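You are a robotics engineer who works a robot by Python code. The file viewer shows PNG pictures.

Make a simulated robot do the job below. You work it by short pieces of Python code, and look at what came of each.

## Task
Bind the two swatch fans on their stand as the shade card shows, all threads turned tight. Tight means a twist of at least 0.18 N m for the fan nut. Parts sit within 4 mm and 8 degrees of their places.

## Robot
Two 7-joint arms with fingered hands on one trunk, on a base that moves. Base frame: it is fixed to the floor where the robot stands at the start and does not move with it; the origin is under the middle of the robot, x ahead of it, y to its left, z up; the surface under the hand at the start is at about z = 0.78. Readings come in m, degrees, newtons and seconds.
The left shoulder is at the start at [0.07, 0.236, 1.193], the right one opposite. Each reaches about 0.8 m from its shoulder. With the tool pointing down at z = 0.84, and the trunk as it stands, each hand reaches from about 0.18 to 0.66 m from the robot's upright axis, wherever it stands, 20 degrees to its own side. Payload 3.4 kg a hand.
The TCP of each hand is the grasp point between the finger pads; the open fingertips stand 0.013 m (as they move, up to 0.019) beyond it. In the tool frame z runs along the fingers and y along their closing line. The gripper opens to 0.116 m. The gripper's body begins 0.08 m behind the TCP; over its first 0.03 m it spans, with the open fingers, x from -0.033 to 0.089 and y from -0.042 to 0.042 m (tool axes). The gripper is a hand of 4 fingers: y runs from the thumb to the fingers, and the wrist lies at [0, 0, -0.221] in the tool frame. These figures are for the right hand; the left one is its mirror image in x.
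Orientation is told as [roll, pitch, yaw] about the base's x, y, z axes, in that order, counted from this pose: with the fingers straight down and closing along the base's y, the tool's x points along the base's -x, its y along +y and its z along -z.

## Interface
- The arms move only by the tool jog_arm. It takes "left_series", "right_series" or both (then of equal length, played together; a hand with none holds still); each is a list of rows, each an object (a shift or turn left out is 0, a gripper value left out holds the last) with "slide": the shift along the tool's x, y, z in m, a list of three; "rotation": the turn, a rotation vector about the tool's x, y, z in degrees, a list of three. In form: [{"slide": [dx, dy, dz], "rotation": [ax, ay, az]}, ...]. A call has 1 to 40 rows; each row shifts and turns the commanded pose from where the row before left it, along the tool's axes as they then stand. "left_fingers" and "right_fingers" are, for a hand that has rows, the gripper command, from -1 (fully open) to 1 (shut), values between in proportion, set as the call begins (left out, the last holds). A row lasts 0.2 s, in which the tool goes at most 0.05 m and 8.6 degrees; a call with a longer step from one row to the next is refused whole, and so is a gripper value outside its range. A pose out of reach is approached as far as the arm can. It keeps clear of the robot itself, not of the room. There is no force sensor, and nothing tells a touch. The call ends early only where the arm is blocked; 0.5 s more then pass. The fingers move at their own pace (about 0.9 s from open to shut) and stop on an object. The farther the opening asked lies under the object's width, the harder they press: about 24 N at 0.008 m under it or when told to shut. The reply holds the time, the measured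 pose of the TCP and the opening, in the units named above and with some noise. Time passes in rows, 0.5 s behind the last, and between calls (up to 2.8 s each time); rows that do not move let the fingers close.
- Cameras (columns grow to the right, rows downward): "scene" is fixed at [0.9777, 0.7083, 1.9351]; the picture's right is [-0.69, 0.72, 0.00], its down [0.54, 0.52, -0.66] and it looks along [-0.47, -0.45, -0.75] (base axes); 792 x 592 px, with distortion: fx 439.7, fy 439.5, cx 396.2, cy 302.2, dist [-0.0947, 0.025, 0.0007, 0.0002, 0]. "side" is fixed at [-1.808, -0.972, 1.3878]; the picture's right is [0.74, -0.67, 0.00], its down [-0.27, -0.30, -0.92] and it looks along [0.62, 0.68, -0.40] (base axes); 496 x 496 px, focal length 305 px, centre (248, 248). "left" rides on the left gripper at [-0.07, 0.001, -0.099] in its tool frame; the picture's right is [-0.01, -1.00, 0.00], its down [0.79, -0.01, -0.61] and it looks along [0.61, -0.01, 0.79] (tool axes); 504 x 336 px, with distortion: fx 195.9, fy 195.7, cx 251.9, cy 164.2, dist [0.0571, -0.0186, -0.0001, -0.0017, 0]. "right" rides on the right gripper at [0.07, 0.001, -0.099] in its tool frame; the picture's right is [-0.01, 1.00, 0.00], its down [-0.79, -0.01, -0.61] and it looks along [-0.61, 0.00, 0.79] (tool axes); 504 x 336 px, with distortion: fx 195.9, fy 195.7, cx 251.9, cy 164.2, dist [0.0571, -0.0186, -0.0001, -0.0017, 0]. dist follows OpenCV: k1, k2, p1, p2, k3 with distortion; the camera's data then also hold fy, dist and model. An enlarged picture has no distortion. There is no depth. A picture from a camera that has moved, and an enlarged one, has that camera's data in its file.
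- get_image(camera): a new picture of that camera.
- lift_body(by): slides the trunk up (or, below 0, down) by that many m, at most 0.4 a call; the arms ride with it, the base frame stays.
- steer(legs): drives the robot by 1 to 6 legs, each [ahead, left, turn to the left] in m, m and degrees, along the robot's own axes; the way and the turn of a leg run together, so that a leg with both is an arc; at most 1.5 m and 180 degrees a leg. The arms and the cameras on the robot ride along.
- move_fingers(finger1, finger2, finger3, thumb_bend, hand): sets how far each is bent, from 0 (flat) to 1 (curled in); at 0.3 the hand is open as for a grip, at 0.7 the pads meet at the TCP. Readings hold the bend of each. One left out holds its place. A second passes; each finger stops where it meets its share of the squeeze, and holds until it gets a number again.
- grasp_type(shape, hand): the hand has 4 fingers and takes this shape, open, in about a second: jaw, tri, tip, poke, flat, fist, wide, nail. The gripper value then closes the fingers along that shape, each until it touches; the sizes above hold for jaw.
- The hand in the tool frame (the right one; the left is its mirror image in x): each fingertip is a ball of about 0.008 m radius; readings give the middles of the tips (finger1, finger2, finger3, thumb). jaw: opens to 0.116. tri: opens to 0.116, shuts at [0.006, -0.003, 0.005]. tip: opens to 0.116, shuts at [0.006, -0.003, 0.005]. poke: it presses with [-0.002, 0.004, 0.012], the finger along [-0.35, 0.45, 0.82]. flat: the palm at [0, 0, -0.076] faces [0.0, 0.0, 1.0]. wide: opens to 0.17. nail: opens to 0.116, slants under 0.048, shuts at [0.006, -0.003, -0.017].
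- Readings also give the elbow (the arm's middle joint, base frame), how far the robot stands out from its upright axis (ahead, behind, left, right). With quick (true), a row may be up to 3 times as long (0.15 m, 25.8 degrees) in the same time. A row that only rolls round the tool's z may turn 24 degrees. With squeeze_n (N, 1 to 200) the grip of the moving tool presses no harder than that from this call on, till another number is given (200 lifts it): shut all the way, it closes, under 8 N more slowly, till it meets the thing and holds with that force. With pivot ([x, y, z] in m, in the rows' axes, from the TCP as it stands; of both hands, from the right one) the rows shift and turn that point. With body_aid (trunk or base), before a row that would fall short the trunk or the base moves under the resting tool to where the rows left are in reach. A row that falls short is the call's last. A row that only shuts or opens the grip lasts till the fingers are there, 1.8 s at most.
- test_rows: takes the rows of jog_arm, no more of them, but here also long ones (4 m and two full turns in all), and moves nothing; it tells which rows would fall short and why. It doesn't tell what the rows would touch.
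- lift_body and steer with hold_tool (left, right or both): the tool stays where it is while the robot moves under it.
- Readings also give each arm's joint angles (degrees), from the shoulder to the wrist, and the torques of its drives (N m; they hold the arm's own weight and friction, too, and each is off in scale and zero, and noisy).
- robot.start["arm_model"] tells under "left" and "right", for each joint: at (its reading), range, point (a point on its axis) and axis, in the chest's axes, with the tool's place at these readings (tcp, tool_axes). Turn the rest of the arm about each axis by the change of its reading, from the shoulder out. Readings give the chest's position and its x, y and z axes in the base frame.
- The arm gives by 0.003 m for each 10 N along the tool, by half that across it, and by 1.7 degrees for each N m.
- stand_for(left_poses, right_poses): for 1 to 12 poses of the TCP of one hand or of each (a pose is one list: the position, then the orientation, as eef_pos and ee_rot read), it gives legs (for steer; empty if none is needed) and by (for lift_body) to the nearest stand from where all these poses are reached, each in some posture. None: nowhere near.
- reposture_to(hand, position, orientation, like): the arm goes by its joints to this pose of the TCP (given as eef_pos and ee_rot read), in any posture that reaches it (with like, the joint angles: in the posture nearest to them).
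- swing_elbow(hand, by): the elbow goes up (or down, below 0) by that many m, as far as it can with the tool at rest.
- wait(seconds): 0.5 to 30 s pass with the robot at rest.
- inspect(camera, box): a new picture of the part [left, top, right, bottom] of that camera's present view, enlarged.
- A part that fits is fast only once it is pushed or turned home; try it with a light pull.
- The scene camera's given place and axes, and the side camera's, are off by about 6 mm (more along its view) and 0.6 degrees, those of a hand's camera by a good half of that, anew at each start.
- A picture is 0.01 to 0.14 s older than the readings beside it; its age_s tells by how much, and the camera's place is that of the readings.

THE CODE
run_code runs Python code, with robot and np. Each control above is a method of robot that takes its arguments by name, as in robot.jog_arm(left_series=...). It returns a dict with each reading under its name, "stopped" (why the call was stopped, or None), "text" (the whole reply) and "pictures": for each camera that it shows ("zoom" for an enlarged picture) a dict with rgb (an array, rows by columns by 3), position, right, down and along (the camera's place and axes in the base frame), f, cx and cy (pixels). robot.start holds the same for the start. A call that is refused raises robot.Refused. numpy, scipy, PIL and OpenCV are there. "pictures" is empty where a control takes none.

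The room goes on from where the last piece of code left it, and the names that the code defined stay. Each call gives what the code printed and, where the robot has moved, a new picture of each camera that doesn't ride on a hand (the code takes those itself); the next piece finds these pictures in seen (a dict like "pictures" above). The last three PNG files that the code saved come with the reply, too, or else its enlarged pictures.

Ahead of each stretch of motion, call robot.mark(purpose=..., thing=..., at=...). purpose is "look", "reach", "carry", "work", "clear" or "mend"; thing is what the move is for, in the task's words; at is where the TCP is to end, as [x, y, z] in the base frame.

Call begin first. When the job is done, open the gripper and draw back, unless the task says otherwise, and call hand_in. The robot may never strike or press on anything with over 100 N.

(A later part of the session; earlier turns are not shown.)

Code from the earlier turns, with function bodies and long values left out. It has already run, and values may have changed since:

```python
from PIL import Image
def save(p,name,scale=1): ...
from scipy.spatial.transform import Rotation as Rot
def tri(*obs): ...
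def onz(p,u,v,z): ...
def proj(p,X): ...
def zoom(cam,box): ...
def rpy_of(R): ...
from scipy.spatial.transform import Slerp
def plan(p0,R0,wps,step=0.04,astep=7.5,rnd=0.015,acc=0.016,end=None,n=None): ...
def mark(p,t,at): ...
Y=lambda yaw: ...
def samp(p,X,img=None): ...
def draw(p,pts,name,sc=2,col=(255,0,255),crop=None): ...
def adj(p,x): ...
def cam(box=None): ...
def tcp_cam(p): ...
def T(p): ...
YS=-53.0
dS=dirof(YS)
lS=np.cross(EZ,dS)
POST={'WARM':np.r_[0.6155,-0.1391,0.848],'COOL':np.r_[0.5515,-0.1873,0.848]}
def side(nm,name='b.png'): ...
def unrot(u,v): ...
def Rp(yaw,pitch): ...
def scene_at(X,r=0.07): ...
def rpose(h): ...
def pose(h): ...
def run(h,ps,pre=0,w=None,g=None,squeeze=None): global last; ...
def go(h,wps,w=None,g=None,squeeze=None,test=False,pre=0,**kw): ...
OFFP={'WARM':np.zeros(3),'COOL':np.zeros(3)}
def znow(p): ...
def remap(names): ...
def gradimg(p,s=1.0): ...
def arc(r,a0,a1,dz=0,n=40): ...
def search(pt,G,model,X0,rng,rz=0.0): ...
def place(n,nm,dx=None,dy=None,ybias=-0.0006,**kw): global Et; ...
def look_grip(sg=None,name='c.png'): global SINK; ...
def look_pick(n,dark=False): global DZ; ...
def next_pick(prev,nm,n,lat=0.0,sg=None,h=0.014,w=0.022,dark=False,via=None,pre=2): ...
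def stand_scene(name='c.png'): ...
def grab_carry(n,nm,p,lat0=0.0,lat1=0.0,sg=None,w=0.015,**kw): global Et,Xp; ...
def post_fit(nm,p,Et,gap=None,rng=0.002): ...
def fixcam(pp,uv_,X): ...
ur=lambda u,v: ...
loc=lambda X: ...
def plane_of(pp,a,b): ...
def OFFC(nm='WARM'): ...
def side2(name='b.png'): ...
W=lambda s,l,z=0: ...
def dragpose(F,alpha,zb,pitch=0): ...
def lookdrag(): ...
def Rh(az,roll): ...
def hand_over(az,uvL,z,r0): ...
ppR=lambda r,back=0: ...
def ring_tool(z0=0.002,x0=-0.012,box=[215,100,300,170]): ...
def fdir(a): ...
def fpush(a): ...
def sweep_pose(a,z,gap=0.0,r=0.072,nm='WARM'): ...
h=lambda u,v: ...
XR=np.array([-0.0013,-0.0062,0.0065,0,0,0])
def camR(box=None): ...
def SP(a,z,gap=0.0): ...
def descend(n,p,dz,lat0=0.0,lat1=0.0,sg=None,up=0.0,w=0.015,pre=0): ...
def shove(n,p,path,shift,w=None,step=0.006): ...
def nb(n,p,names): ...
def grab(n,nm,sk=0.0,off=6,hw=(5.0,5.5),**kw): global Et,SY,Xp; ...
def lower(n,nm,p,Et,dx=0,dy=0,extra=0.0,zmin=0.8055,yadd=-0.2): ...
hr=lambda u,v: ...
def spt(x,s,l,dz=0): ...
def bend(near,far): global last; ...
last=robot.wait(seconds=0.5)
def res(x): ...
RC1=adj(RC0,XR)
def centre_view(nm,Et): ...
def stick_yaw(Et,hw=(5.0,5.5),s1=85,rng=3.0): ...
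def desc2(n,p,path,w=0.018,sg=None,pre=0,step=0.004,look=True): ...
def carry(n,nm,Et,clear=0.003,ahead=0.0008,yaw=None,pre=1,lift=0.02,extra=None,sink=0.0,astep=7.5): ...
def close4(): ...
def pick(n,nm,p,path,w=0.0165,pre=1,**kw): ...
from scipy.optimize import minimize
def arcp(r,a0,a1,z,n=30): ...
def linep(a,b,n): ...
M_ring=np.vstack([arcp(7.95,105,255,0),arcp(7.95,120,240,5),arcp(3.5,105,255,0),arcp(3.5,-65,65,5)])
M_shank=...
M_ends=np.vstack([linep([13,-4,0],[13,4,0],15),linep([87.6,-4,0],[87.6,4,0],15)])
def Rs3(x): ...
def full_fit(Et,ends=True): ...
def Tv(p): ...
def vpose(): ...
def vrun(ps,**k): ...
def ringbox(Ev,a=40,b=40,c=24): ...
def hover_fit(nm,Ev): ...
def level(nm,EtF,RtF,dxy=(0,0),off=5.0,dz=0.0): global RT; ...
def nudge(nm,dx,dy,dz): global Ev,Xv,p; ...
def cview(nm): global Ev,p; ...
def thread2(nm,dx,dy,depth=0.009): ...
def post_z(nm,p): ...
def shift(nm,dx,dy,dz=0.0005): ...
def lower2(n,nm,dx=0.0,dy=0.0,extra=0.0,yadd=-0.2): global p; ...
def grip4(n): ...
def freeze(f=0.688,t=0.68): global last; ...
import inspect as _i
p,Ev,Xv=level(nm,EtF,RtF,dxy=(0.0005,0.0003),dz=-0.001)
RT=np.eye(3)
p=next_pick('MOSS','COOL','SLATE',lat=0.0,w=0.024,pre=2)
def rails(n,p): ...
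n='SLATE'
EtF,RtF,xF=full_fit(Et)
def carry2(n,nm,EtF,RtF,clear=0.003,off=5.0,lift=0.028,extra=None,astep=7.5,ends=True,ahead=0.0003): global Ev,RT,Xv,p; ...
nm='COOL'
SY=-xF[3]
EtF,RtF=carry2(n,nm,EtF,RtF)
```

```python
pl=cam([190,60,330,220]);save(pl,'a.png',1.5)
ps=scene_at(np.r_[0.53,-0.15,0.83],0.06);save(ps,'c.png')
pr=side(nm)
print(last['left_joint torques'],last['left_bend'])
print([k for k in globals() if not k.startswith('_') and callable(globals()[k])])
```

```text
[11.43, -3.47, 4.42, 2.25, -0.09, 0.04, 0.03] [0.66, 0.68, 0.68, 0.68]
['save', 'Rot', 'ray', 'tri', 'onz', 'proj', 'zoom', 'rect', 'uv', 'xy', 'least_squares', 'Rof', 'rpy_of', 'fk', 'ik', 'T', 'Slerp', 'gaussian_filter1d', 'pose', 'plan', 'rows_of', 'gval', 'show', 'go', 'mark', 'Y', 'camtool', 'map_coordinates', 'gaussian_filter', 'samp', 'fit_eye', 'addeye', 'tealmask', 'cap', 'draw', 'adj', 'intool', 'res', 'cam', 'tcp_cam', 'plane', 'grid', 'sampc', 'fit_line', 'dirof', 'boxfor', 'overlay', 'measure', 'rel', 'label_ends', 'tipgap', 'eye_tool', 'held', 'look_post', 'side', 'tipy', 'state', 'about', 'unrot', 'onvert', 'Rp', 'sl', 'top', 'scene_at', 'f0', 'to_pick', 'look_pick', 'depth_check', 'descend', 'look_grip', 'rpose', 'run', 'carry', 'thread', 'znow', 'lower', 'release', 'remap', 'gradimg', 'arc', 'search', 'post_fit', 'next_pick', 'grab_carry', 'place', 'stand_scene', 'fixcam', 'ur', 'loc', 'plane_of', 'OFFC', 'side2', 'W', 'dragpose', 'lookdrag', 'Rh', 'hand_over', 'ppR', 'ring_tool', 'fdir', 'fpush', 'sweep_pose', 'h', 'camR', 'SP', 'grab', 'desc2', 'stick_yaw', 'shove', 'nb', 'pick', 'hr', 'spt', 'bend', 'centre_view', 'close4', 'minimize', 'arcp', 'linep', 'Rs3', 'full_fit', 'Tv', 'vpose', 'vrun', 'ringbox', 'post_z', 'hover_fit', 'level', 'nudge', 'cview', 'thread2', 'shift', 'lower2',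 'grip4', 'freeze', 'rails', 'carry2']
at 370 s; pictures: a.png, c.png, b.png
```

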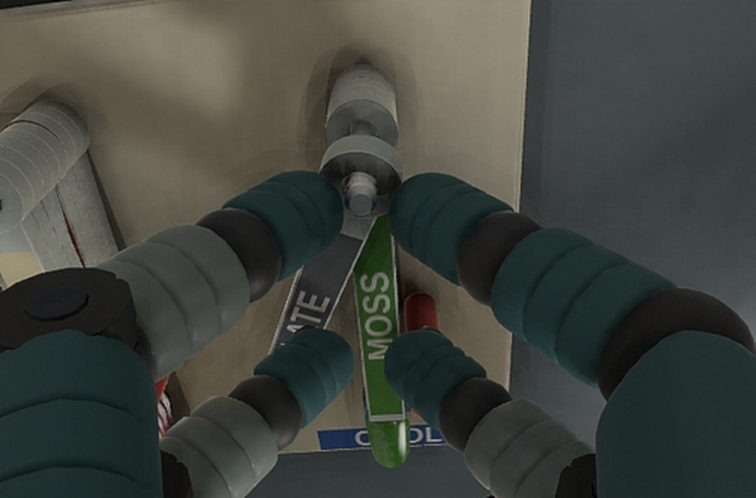

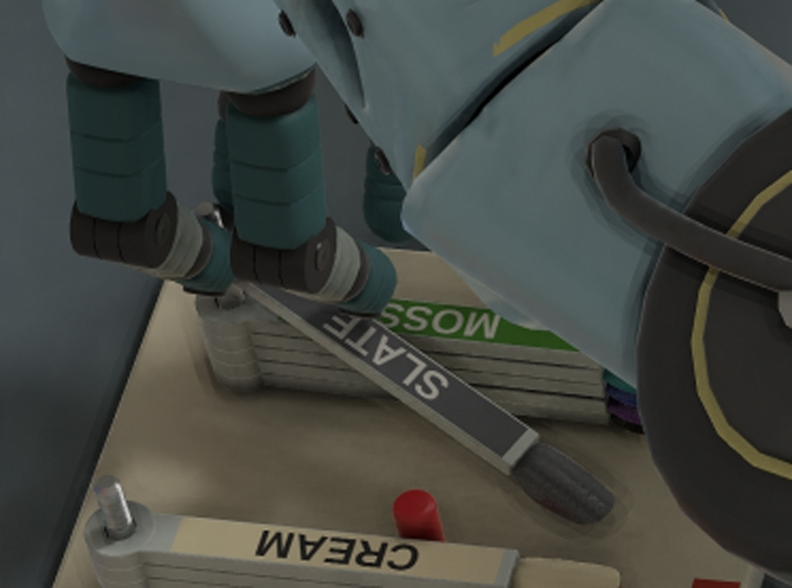

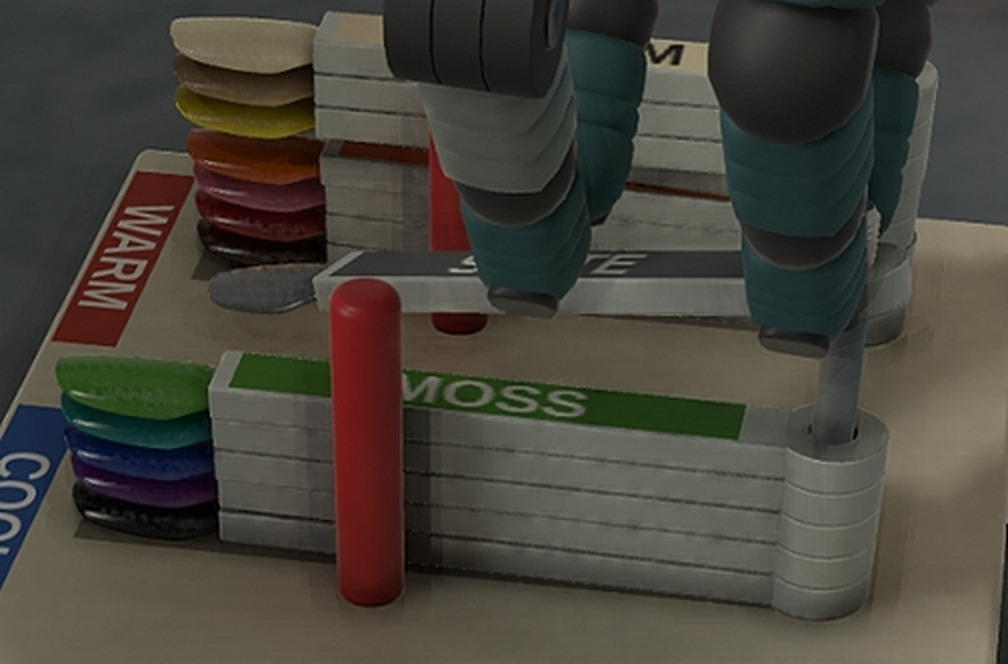

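```python
pl=cam([150,60,330,220]);save(pl,'a.png',1.5)
ps=scene_at(np.r_[0.53,-0.15,0.83],0.06);save(ps,'c.png')
pr=side(nm)
```

```text
at 370 s; pictures: a.png, c.png, b.png
```

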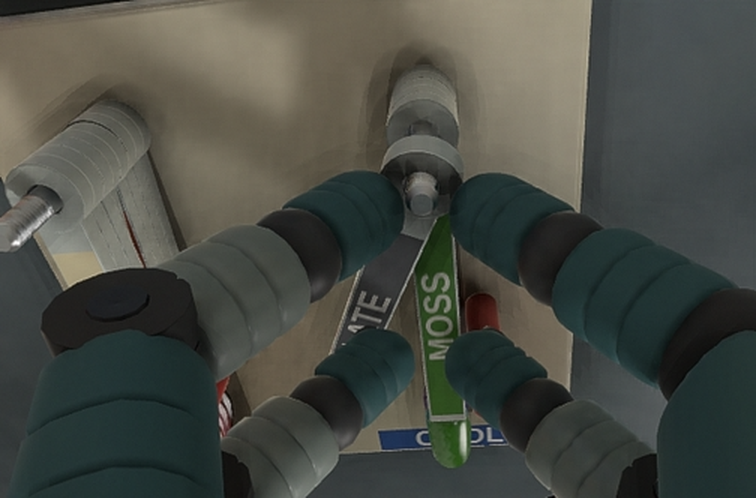

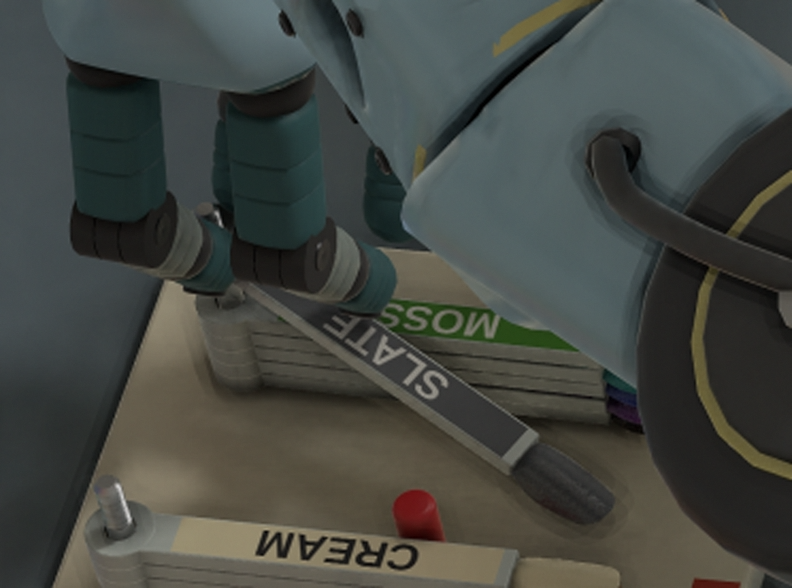

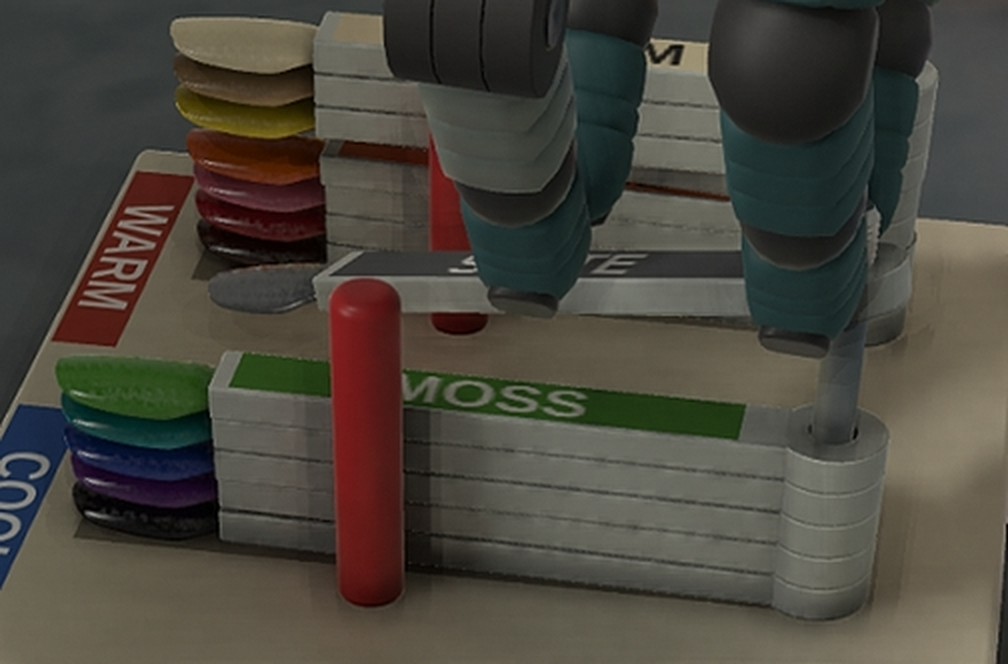

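```python
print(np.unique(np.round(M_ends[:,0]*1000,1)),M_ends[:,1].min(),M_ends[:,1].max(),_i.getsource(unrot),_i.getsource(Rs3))
prc=adj(pr,XR)
H_,W_=pr['rgb'].shape[:2]
def ur2(u,v): return (W_-1-(u-0.5)/2,H_-1-(v-0.5)/2)
# check with MOSS label far corners (known z=0.817)
for nme,a,b in [('far/warm',(357,252),(505,466)),('near/cool',(330,277),(530,430))]:
    X,e=tri((prc,*ur2(*a)),(ps,*b));v=X-POST['COOL'];print(nme,X,e*1000,'s,l',v@dS*1000,v@lS*1000)
for a in [(241,353),(230,385),(740,438)]:
    X=onz(prc,*ur2(*a),0.817);v=X-POST['COOL'];print('moss',v@dS*1000,v@lS*1000)
X=onz(ps,575,322,0.817);v=X-POST['COOL'];print(v@dS*1000,v@lS*1000)
```

```text
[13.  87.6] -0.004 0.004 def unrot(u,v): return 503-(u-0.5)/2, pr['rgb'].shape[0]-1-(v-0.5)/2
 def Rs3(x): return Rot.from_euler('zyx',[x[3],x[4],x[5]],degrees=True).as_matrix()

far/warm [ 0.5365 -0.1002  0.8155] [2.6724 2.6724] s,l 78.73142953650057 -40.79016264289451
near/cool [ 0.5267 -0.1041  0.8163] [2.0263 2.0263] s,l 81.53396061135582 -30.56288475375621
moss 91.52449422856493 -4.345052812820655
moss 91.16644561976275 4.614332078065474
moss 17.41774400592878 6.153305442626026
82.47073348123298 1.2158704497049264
at 370 s; pictures: none, as the robot has not moved
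```

```python
def hang_fit(yaw0,box=(215,75,300,190),pitch0=15.5,z0=0.8405,name='a.png',smax=0.06):
    pc=cam(list(box));Pc,Rc=tcp_cam(pc);p1=T(pc);G1=gradimg(p1,1.2)
    Pr,Rr=rpose('left');R0=Rr.T@Rp(yaw0,pitch0);E0=Rr.T@(np.r_[POST['COOL'][:2],z0]-Pr)
    Ms=M_shank[M_shank[:,0]<smax];Me=M_ends[M_ends[:,0]<0.02]
    def pz(x): return x[:3]/1000,R0@Rs3(x)
    def sc(x):
        E,R=pz(x)
        return -(np.nan_to_num(samp(p1,E+M_ring@R.T,G1)).mean()+np.nan_to_num(samp(p1,E+Ms@R.T,G1)).mean()+0.5*np.nan_to_num(samp(p1,E+Me@R.T,G1)).mean())+0.002*(x[4]**2+0.3*x[5]**2)
    best=[];rg=np.random.default_rng(0)
    for k in range(40):
        x0=np.r_[E0*1000,0,0,0]+rg.normal(size=6)*[1,1,1,2,1,2]
        r=minimize(sc,x0,method='Nelder-Mead',options=dict(initial_simplex=np.vstack([x0,x0+np.diag([.5,.5,.8,.8,.8,2])]),xatol=0.02,fatol=1e-4,maxfev=500));best.append((r.fun,r.x))
    best.sort(key=lambda t:t[0])
    for f,x in best[:5]:
        E,R=pz(x);print(round(f,3),np.round(x,2),'world',np.round((Pr+Rr@E-POST['COOL'])*1000,1),rpy_of(Rr@R))
    E,R=pz(best[0][1]);draw(p1,proj(p1,E+np.vstack([M_ring,Ms,Me])@R.T),name);return E,R
print(M_shank[:,0].min(),M_shank[:,0].max(),np.unique(np.round(M_shank[:,1:],4),axis=0))
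Eh,Rh_=hang_fit(YS-24)
```

```text
0.016 0.088 [[-0.0054  0.    ]
 [ 0.0054  0.    ]]
-1.171 [-22.28   2.3    9.64  -0.2    0.07  -0.7 ] world [ 0.1  1.7 -5.6] [  0.6455 -15.4319 -76.7913]
-1.171 [-22.29   2.31   9.6   -0.21   0.07  -0.71] world [ 0.1  1.7 -5.5] [  0.6488 -15.4364 -76.7845]
-1.171 [-22.29   2.3    9.6   -0.19   0.06  -0.73] world [ 0.1  1.7 -5.5] [  0.6802 -15.445  -76.8002]
-1.171 [-22.39   2.3    9.37  -0.26  -0.31  -0.85] world [ 0.2  1.6 -5.3] [  0.7761 -15.8105 -76.7294]
-1.171 [-22.44   2.3    9.27  -0.27  -0.38  -0.83] world [ 0.2  1.6 -5.2] [  0.7544 -15.8871 -76.7254]
at 370 s; pictures: a.png
```

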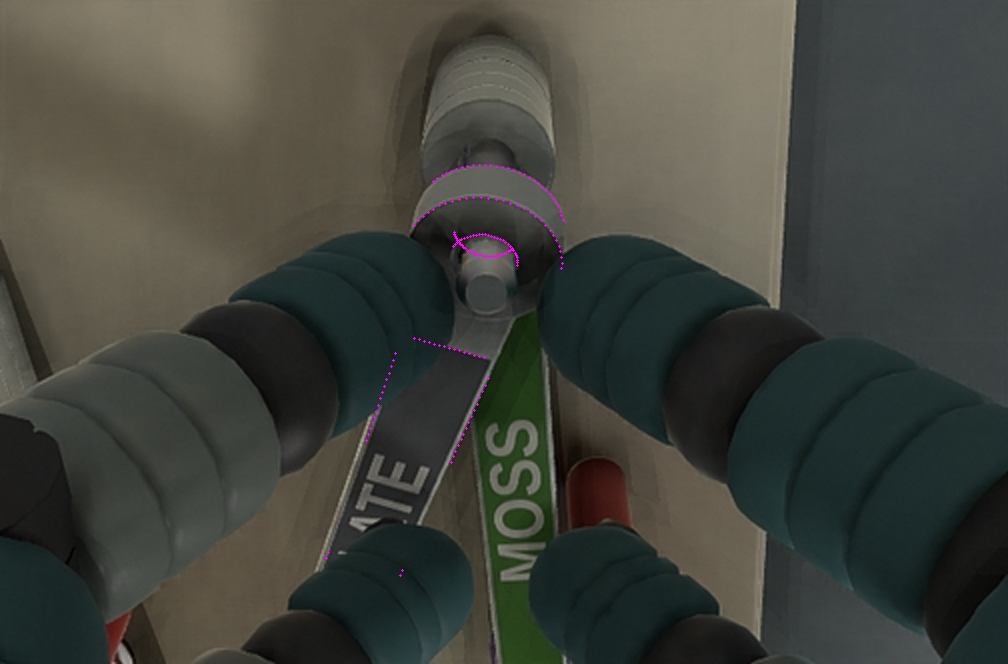

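```python
RT=np.eye(3)
P,R=pose('left');Pr,Rr=rpose('left')
Ew=Pr+Rr@Eh+np.array([0.0010,0.0010,-0.0007]);ywS=rpy_of(Rr@Rh_)[2]
Eg=np.array([-0.029,0,0.0021]);Rg=Rp(ywS,14.5);G=Ew-Rg@Eg
R1=Rp(ywS,2);G1=Ew-R1@np.array([-0.028,0,0.0105])
R2=Rp(ywS,13);G2=Ew-R2@np.array([-0.029,0,0.0065])
print(G,G1,G2,P)
mark('mend','SLATE swatch stick',G)
go('left',[(G1,R1),(G2,R2),(G,Rg)],w=0.02,pre=2,step=0.02,astep=5,acc=0.008,end=0.003,rnd=0.001,squeeze=12)
def inhand(Eg,name='a.png',ends=True):
    global SY
    SY=0.0;return full_fit(Eg,ends)
EtF,RtF,xF=inhand(Eg);side(nm);print(last['left_fingertips'],last['left_joint torques'])
```

```text
[ 0.5459 -0.157   0.8365] [ 0.546  -0.1573  0.8513] [ 0.5457 -0.156   0.8416] [ 0.5393 -0.1666  0.8507]
t 372.9 left [0.5456, -0.1576, 0.8381] [-0.3, -14.2, -77.0] w 0.0189 q [58.7, 9.9, -82.2, 91.8, -127.8, 80.0, -59.9] stop None
   reading-cmd mm [-0.3 -0.6  1.6] rows 12
-0.928 [-28.84  -1.     3.35  -0.36  -0.49   1.47]
-0.928 [-28.84  -1.     3.35  -0.35  -0.49   1.46]
-0.928 [-28.85  -1.     3.34  -0.36  -0.5    1.44]
-0.928 [-28.84  -1.     3.34  -0.35  -0.5    1.44]
[[-0.0193, 0.0178, 0.0054], [0.0189, 0.018, 0.0048], [0.0188, -0.0173, 0.0049], [-0.0188, -0.0182, 0.0047]] [10.29, -1.93, 4.72, 2.44, -0.05, -0.13, -0.03]
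at 373 s; pictures: scene, side, a.png, c.png, b.png
```

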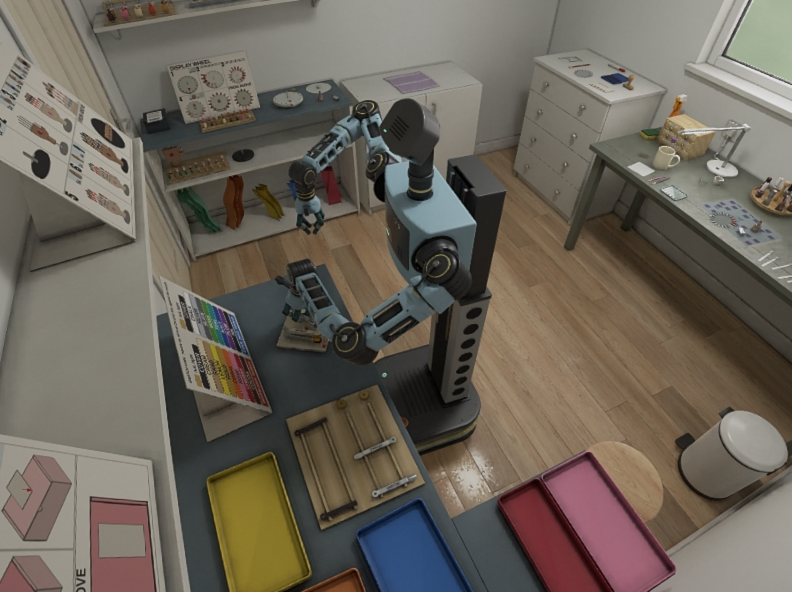

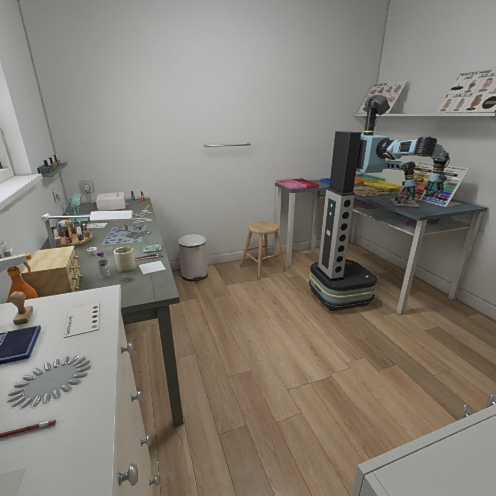

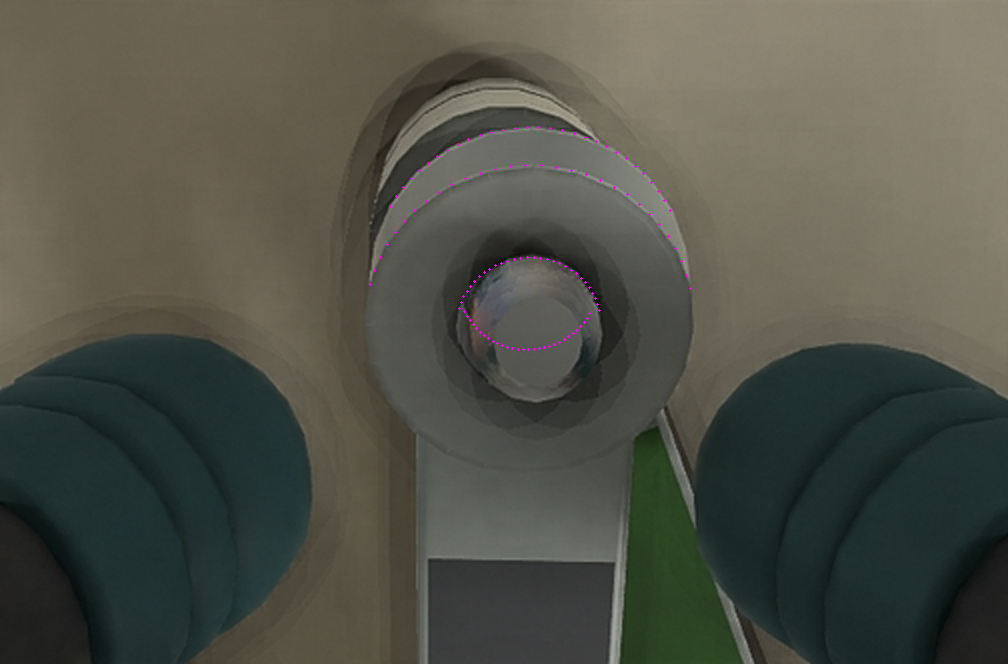

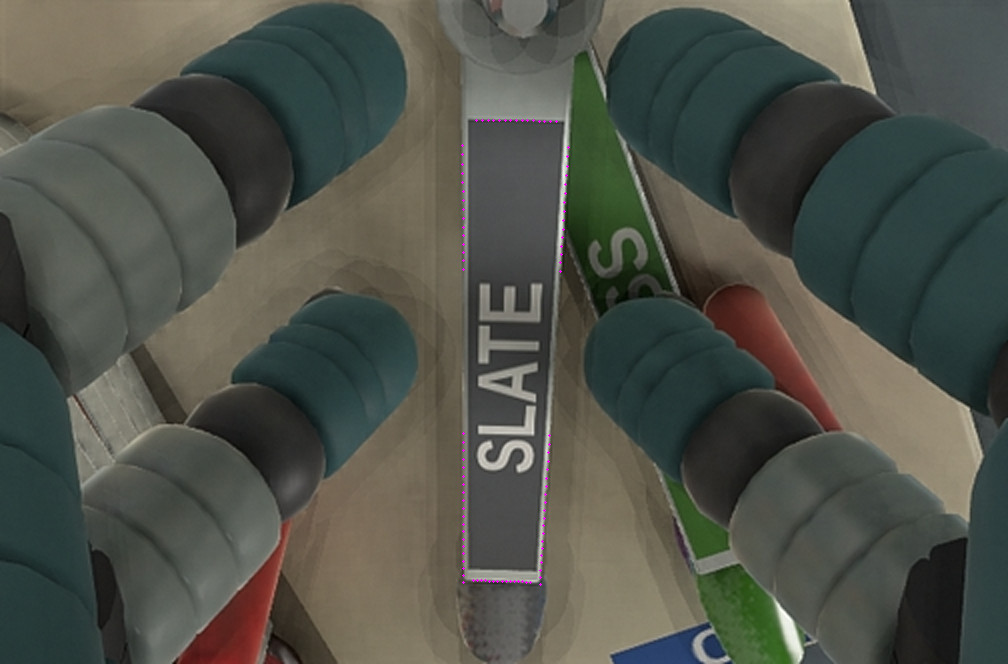

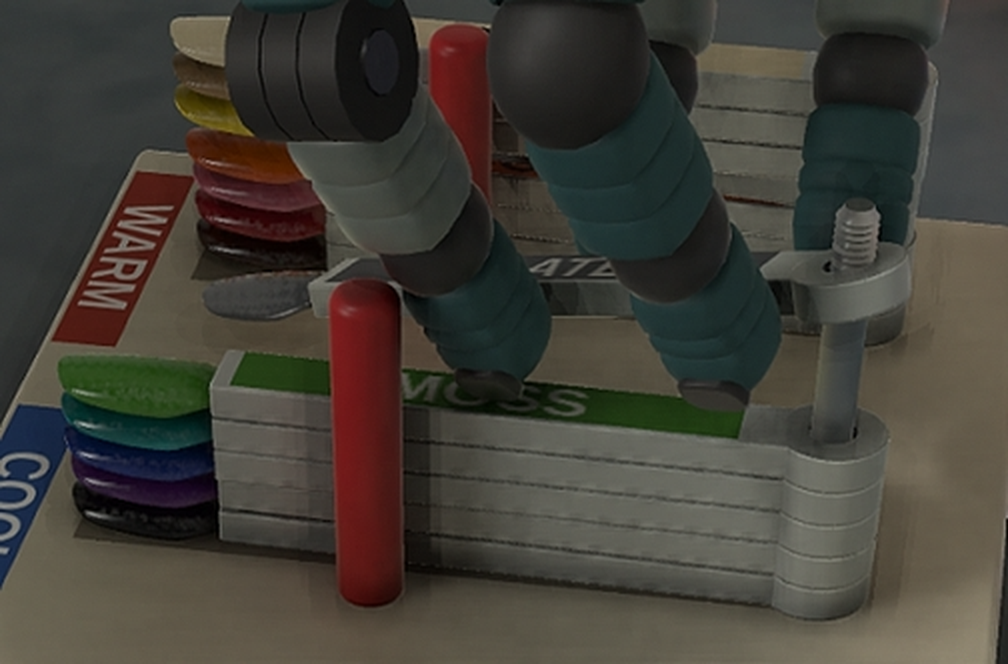

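```python
P,R=pose('left');Q=P+R@np.array([0,-0.0007,0.0013])
run('left',[(Q,R)])
EtF,RtF,xF=inhand(EtF-[0,-0.0007,0.0013]);side(nm);print(last['left_fingertips'],last['left_joint torques'])
```

```text
t 373.3 left [0.5448, -0.1578, 0.8384] [-0.3, -14.2, -77.0] w 0.0189 q [58.6, 9.8, -82.2, 91.7, -127.8, 79.9, -59.8] stop None
   reading-cmd mm [-0.5 -0.3  3.1] rows 1
-0.951 [-29.07  -0.36   2.89  -0.35  -0.47   1.11]
-0.951 [-29.07  -0.36   2.89  -0.35  -0.47   1.12]
-0.951 [-29.07  -0.36   2.89  -0.35  -0.47   1.11]
-0.951 [-29.07  -0.36   2.89  -0.35  -0.47   1.12]
[[-0.0193, 0.0178, 0.0054], [0.0189, 0.018, 0.0048], [0.0189, -0.0174, 0.0042], [-0.0188, -0.0182, 0.0047]] [9.09, -1.68, 3.7, 2.3, 0.23, 0.12, 0.03]
at 373 s; pictures: scene, side, a.png, c.png, b.png
```

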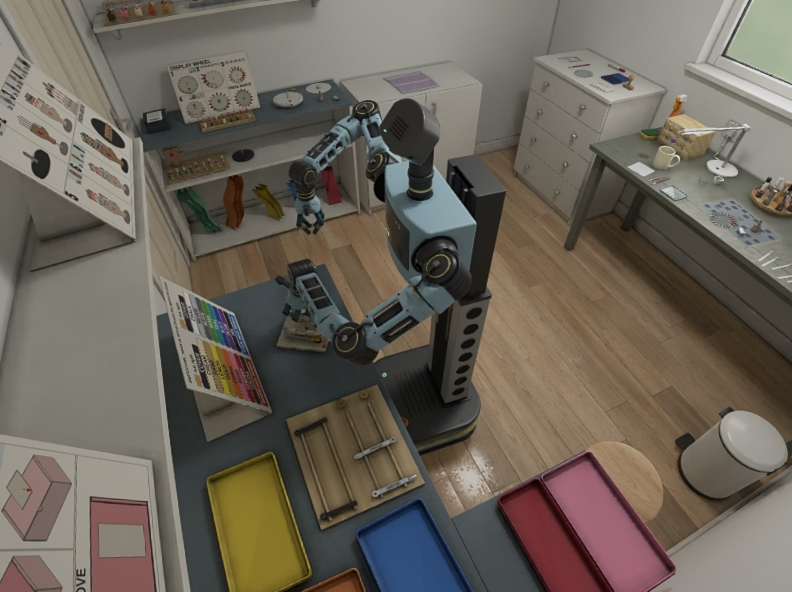

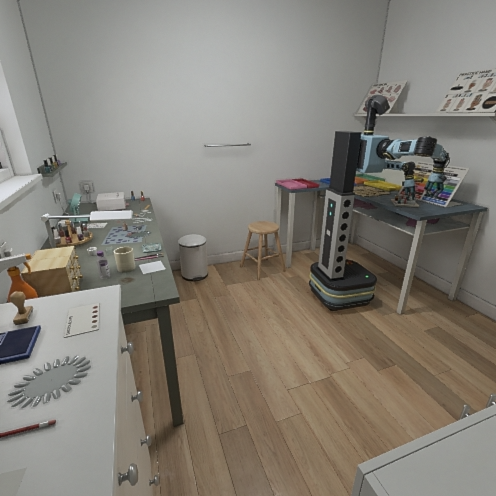

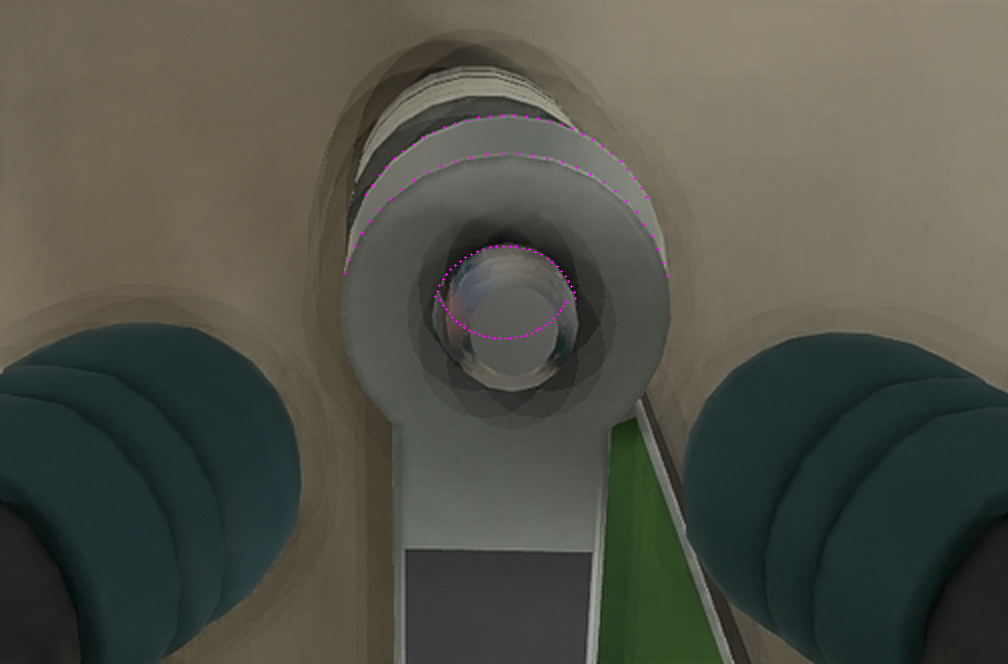

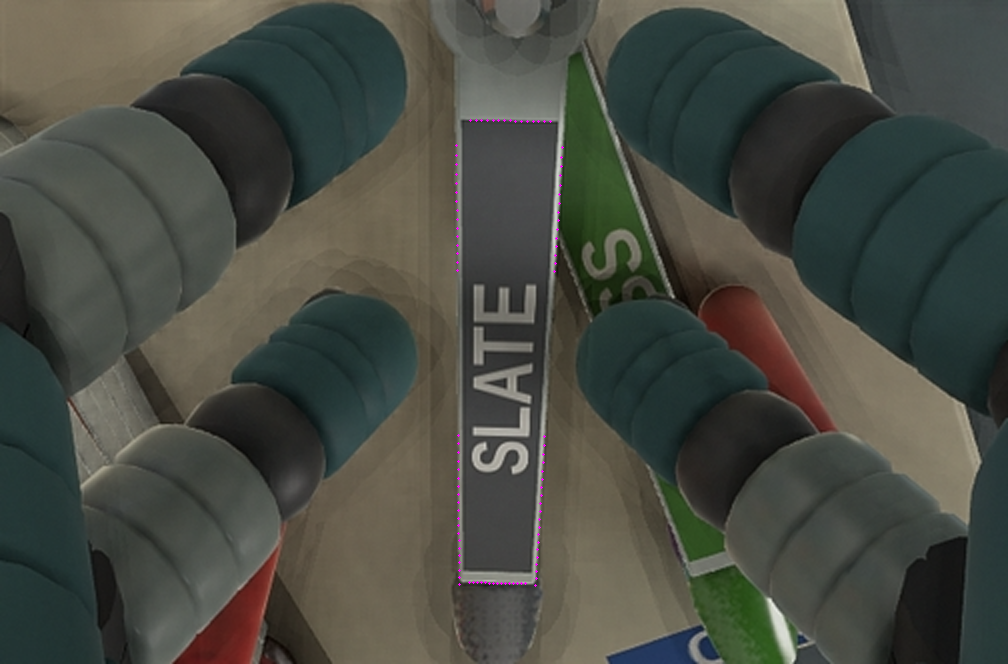

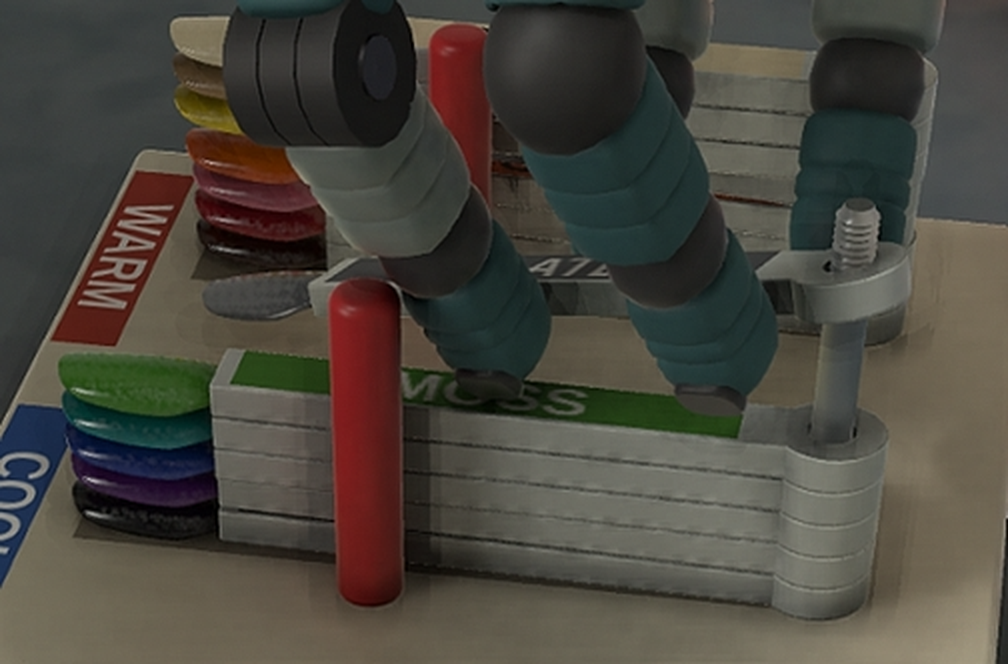

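```python
bend(0.682,0.682)
EtF,RtF,xF=inhand(EtF);side(nm);print(last['left_joint torques'],rpose('left')[0]-pose('left')[0])
```

```text
[0.67, 0.67, 0.67, 0.68] [[-0.019, 0.0123, 0.0051], [0.0187, 0.012, 0.0045], [0.0188, -0.0119, 0.0052], [-0.0189, -0.0119, 0.005]] 0.0092
-0.935 [-29.67   0.01   2.53   0.37   1.14  -1.36]
-0.935 [-29.67   0.01   2.54   0.37   1.14  -1.38]
-0.935 [-29.68   0.01   2.52   0.36   1.13  -1.36]
-0.935 [-29.68   0.     2.52   0.37   1.13  -1.42]
[10.21, -2.3, 4.59, 2.12, -0.12, -0.25, 0.06] [0.0019 0.0006 0.0012]
at 379 s; pictures: scene, side, a.png, c.png, b.png
```

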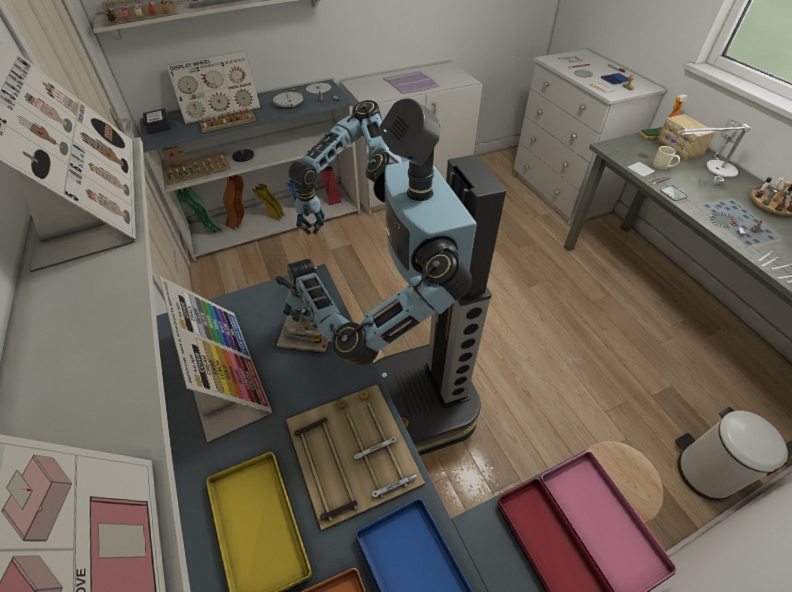

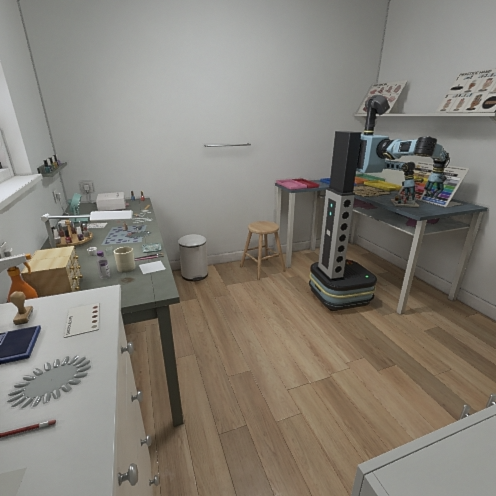

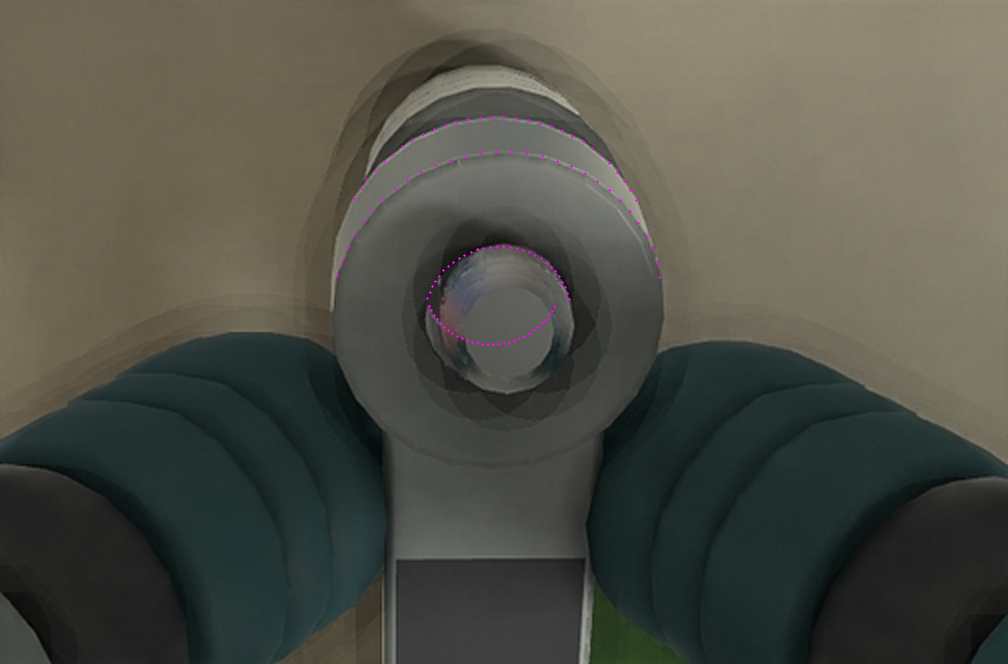

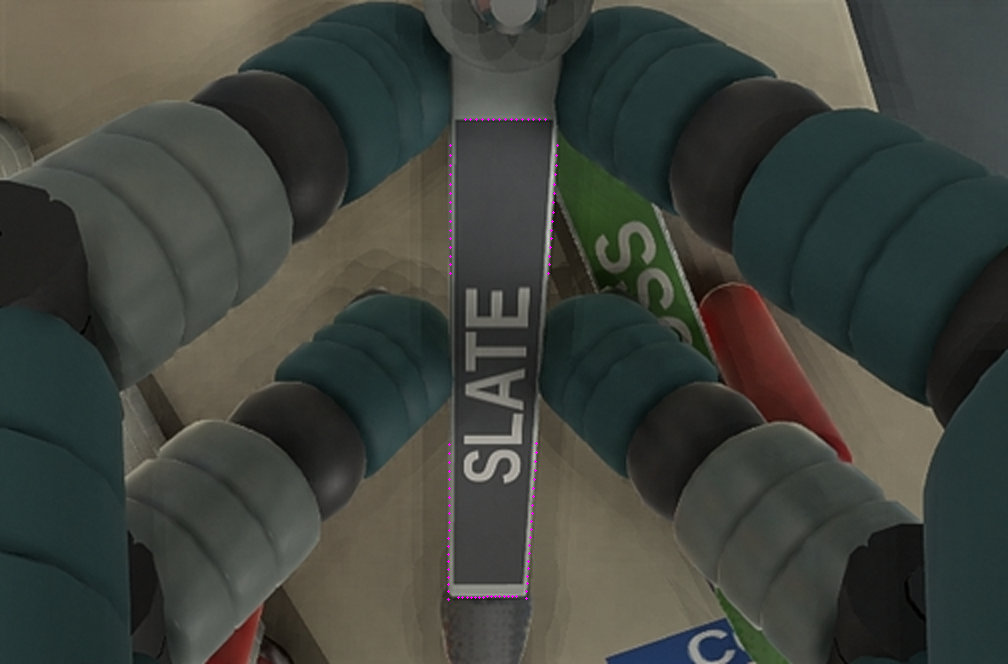

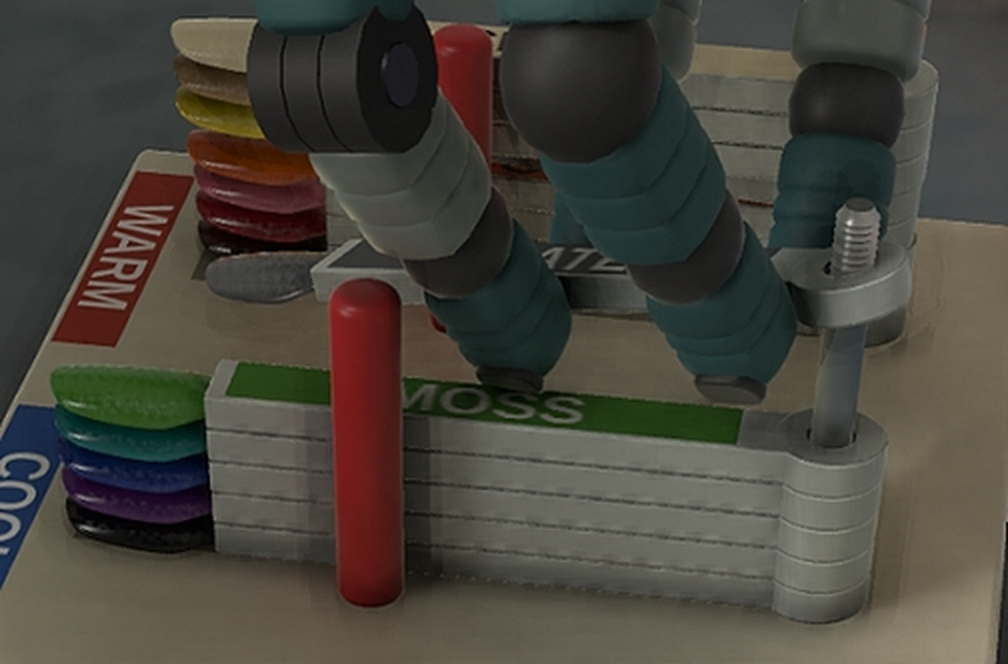

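```python
RtF=Rot.from_euler('zyx',[0.37,0.9,-0.7],degrees=True).as_matrix();RT=RtF.copy();Ev=RT.T@EtF
piv=Ev+[0,0,0.0025]
P,R=vpose();C0=P+R@piv;print('cmd hole centre',(C0-POST[nm])*1000,rpy_of(R))
C1=np.r_[(POST[nm]+[0.0010,0.0021,0])[:2],C0[2]+0.0015]
ps=[]
for t,yw,pt_ in[(0.15,-76.6,11.5),(0.35,-76,8),(0.55,-73.5,4.5),(0.7,-69.5,2),(0.85,-65,0.7),(0.95,-61,0),(1,-58.5,0),(1,-58,0)]:
    Rk=Rp(yw,pt_);ps.append((C0+(C1-C0)*t-Rk@piv,Rk))
mark('mend','SLATE swatch stick',ps[-1][0]);vrun(ps)
d=cview(nm)
```

```text
cmd hole centre [  0.8585   0.9276 -10.1997] [  0.7867 -13.5953 -77.1606]
t 381.6 left [0.5355, -0.1616, 0.8434] [-0.7, -0.6, -57.9] w 0.0084 q [60.8, -1.3, -79.6, 76.8, -120.9, 92.0, -45.8] stop None
   reading-cmd mm [-1.  -1.2 -0.5] rows 8
ring moved [-1.57 -0.26] post-ring [ 1.49  0.03 -7.56] 0.36 0.46 [[-0.019, 0.0123, 0.0051], [0.019, 0.0108, 0.0048], [0.0189, -0.0106, 0.0057], [-0.0189, -0.0119, 0.005]]
at 384 s; pictures: scene, side, a.png, b.png
```

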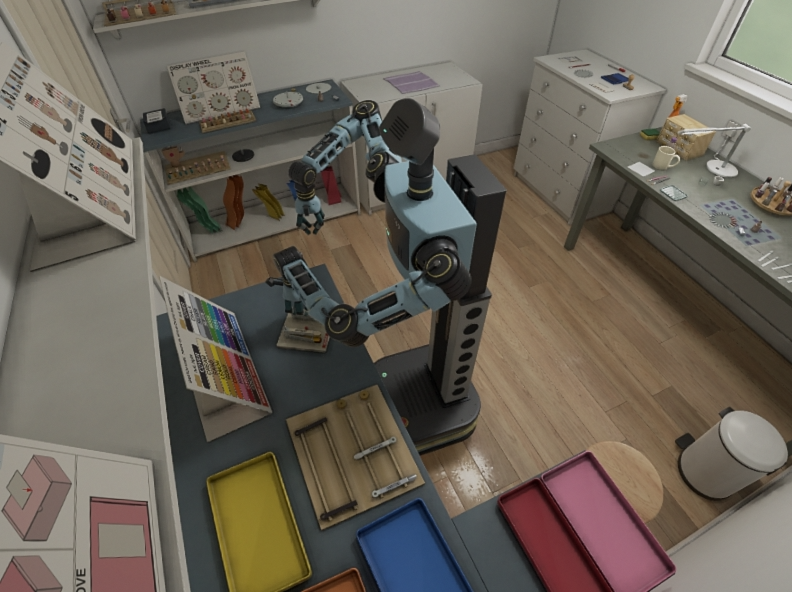

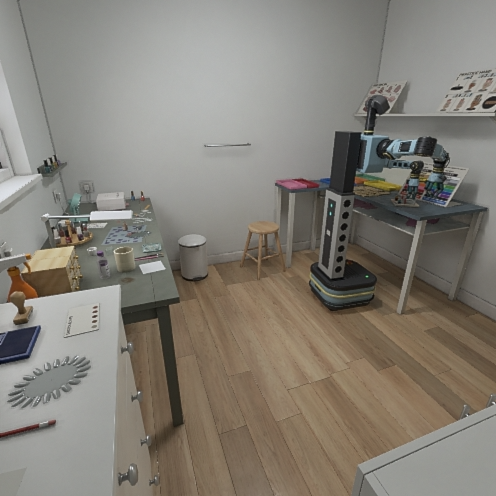

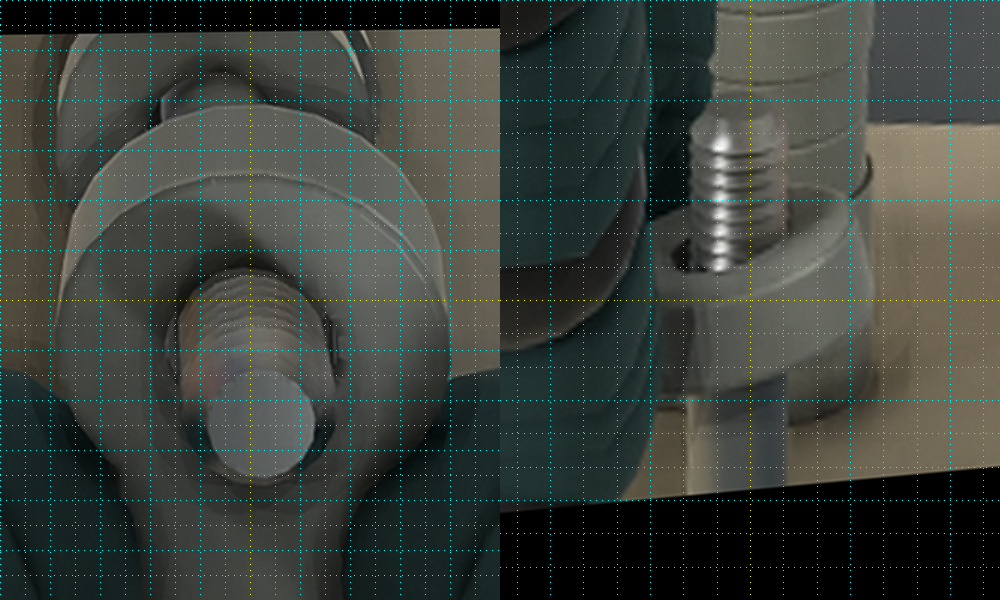

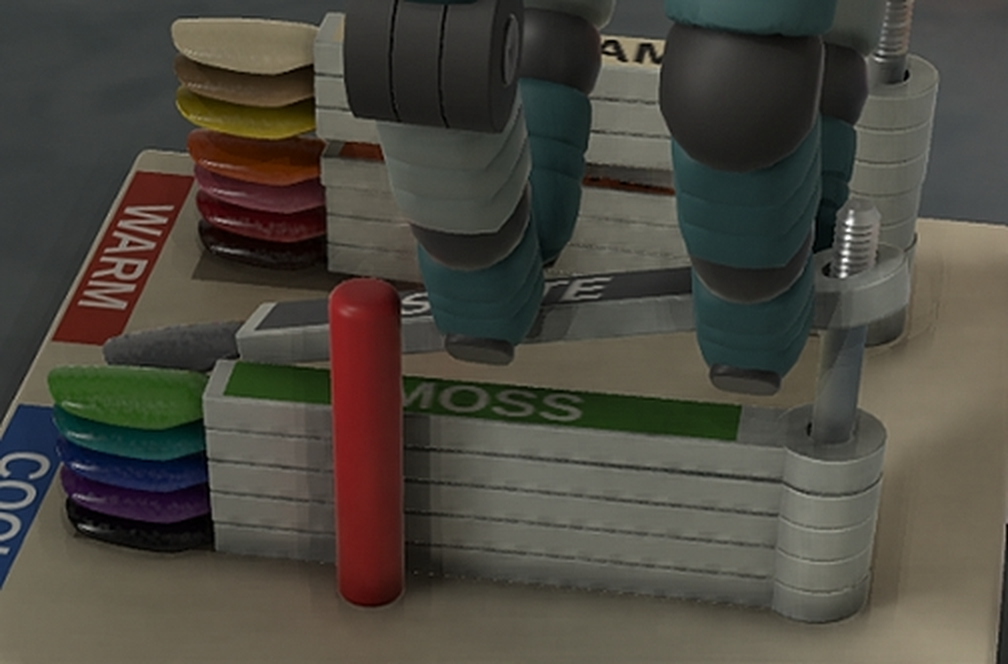

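```python
Eh,Rh_=hang_fit(-63,box=(215,75,300,190),z0=0.841)
print(last['left_fingertips'],last['left_joint torques'])
Xw=POST[nm];qq=proj(RC1,Xw-[0,0,0.012])[0];pr_=adj(zoom('right',[qq[0]-14,qq[1]-12,qq[0]+22,qq[1]+12]),XR)
Image.fromarray(pr_['rgb']).rotate(180).resize((1008,672),Image.LANCZOS).save('c.png')
```

```text
-1.156 [-29.65  -0.41   1.69  -3.33   1.76   3.3 ] world [-0.4  0.6 -6. ] [ -4.0813 -13.5324 -59.6829]
-1.155 [-29.7   -0.39   1.51  -3.31   1.33   2.9 ] world [-0.4  0.6 -5.8] [ -3.712  -13.9775 -59.6607]
-1.153 [-29.82  -0.41   1.22  -3.34   1.18   2.28] world [-0.4  0.5 -5.5] [ -3.1177 -14.1607 -59.6115]
-1.153 [-29.99  -0.38   0.73  -3.43   0.58   2.84] world [-0.2  0.4 -5. ] [ -3.7381 -14.7263 -59.4836]
-1.152 [-30.    -0.41   0.71  -3.32   0.52   3.58] world [-0.3  0.4 -5. ] [ -4.4509 -14.7488 -59.6095]
[[-0.019, 0.0123, 0.0051], [0.019, 0.0108, 0.0048], [0.0189, -0.0106, 0.0057], [-0.0189, -0.0119, 0.005]] [11.78, -2.93, 4.63, 2.57, 0.01, 0.06, 0.04]
at 390 s; pictures: a.png, c.png
```

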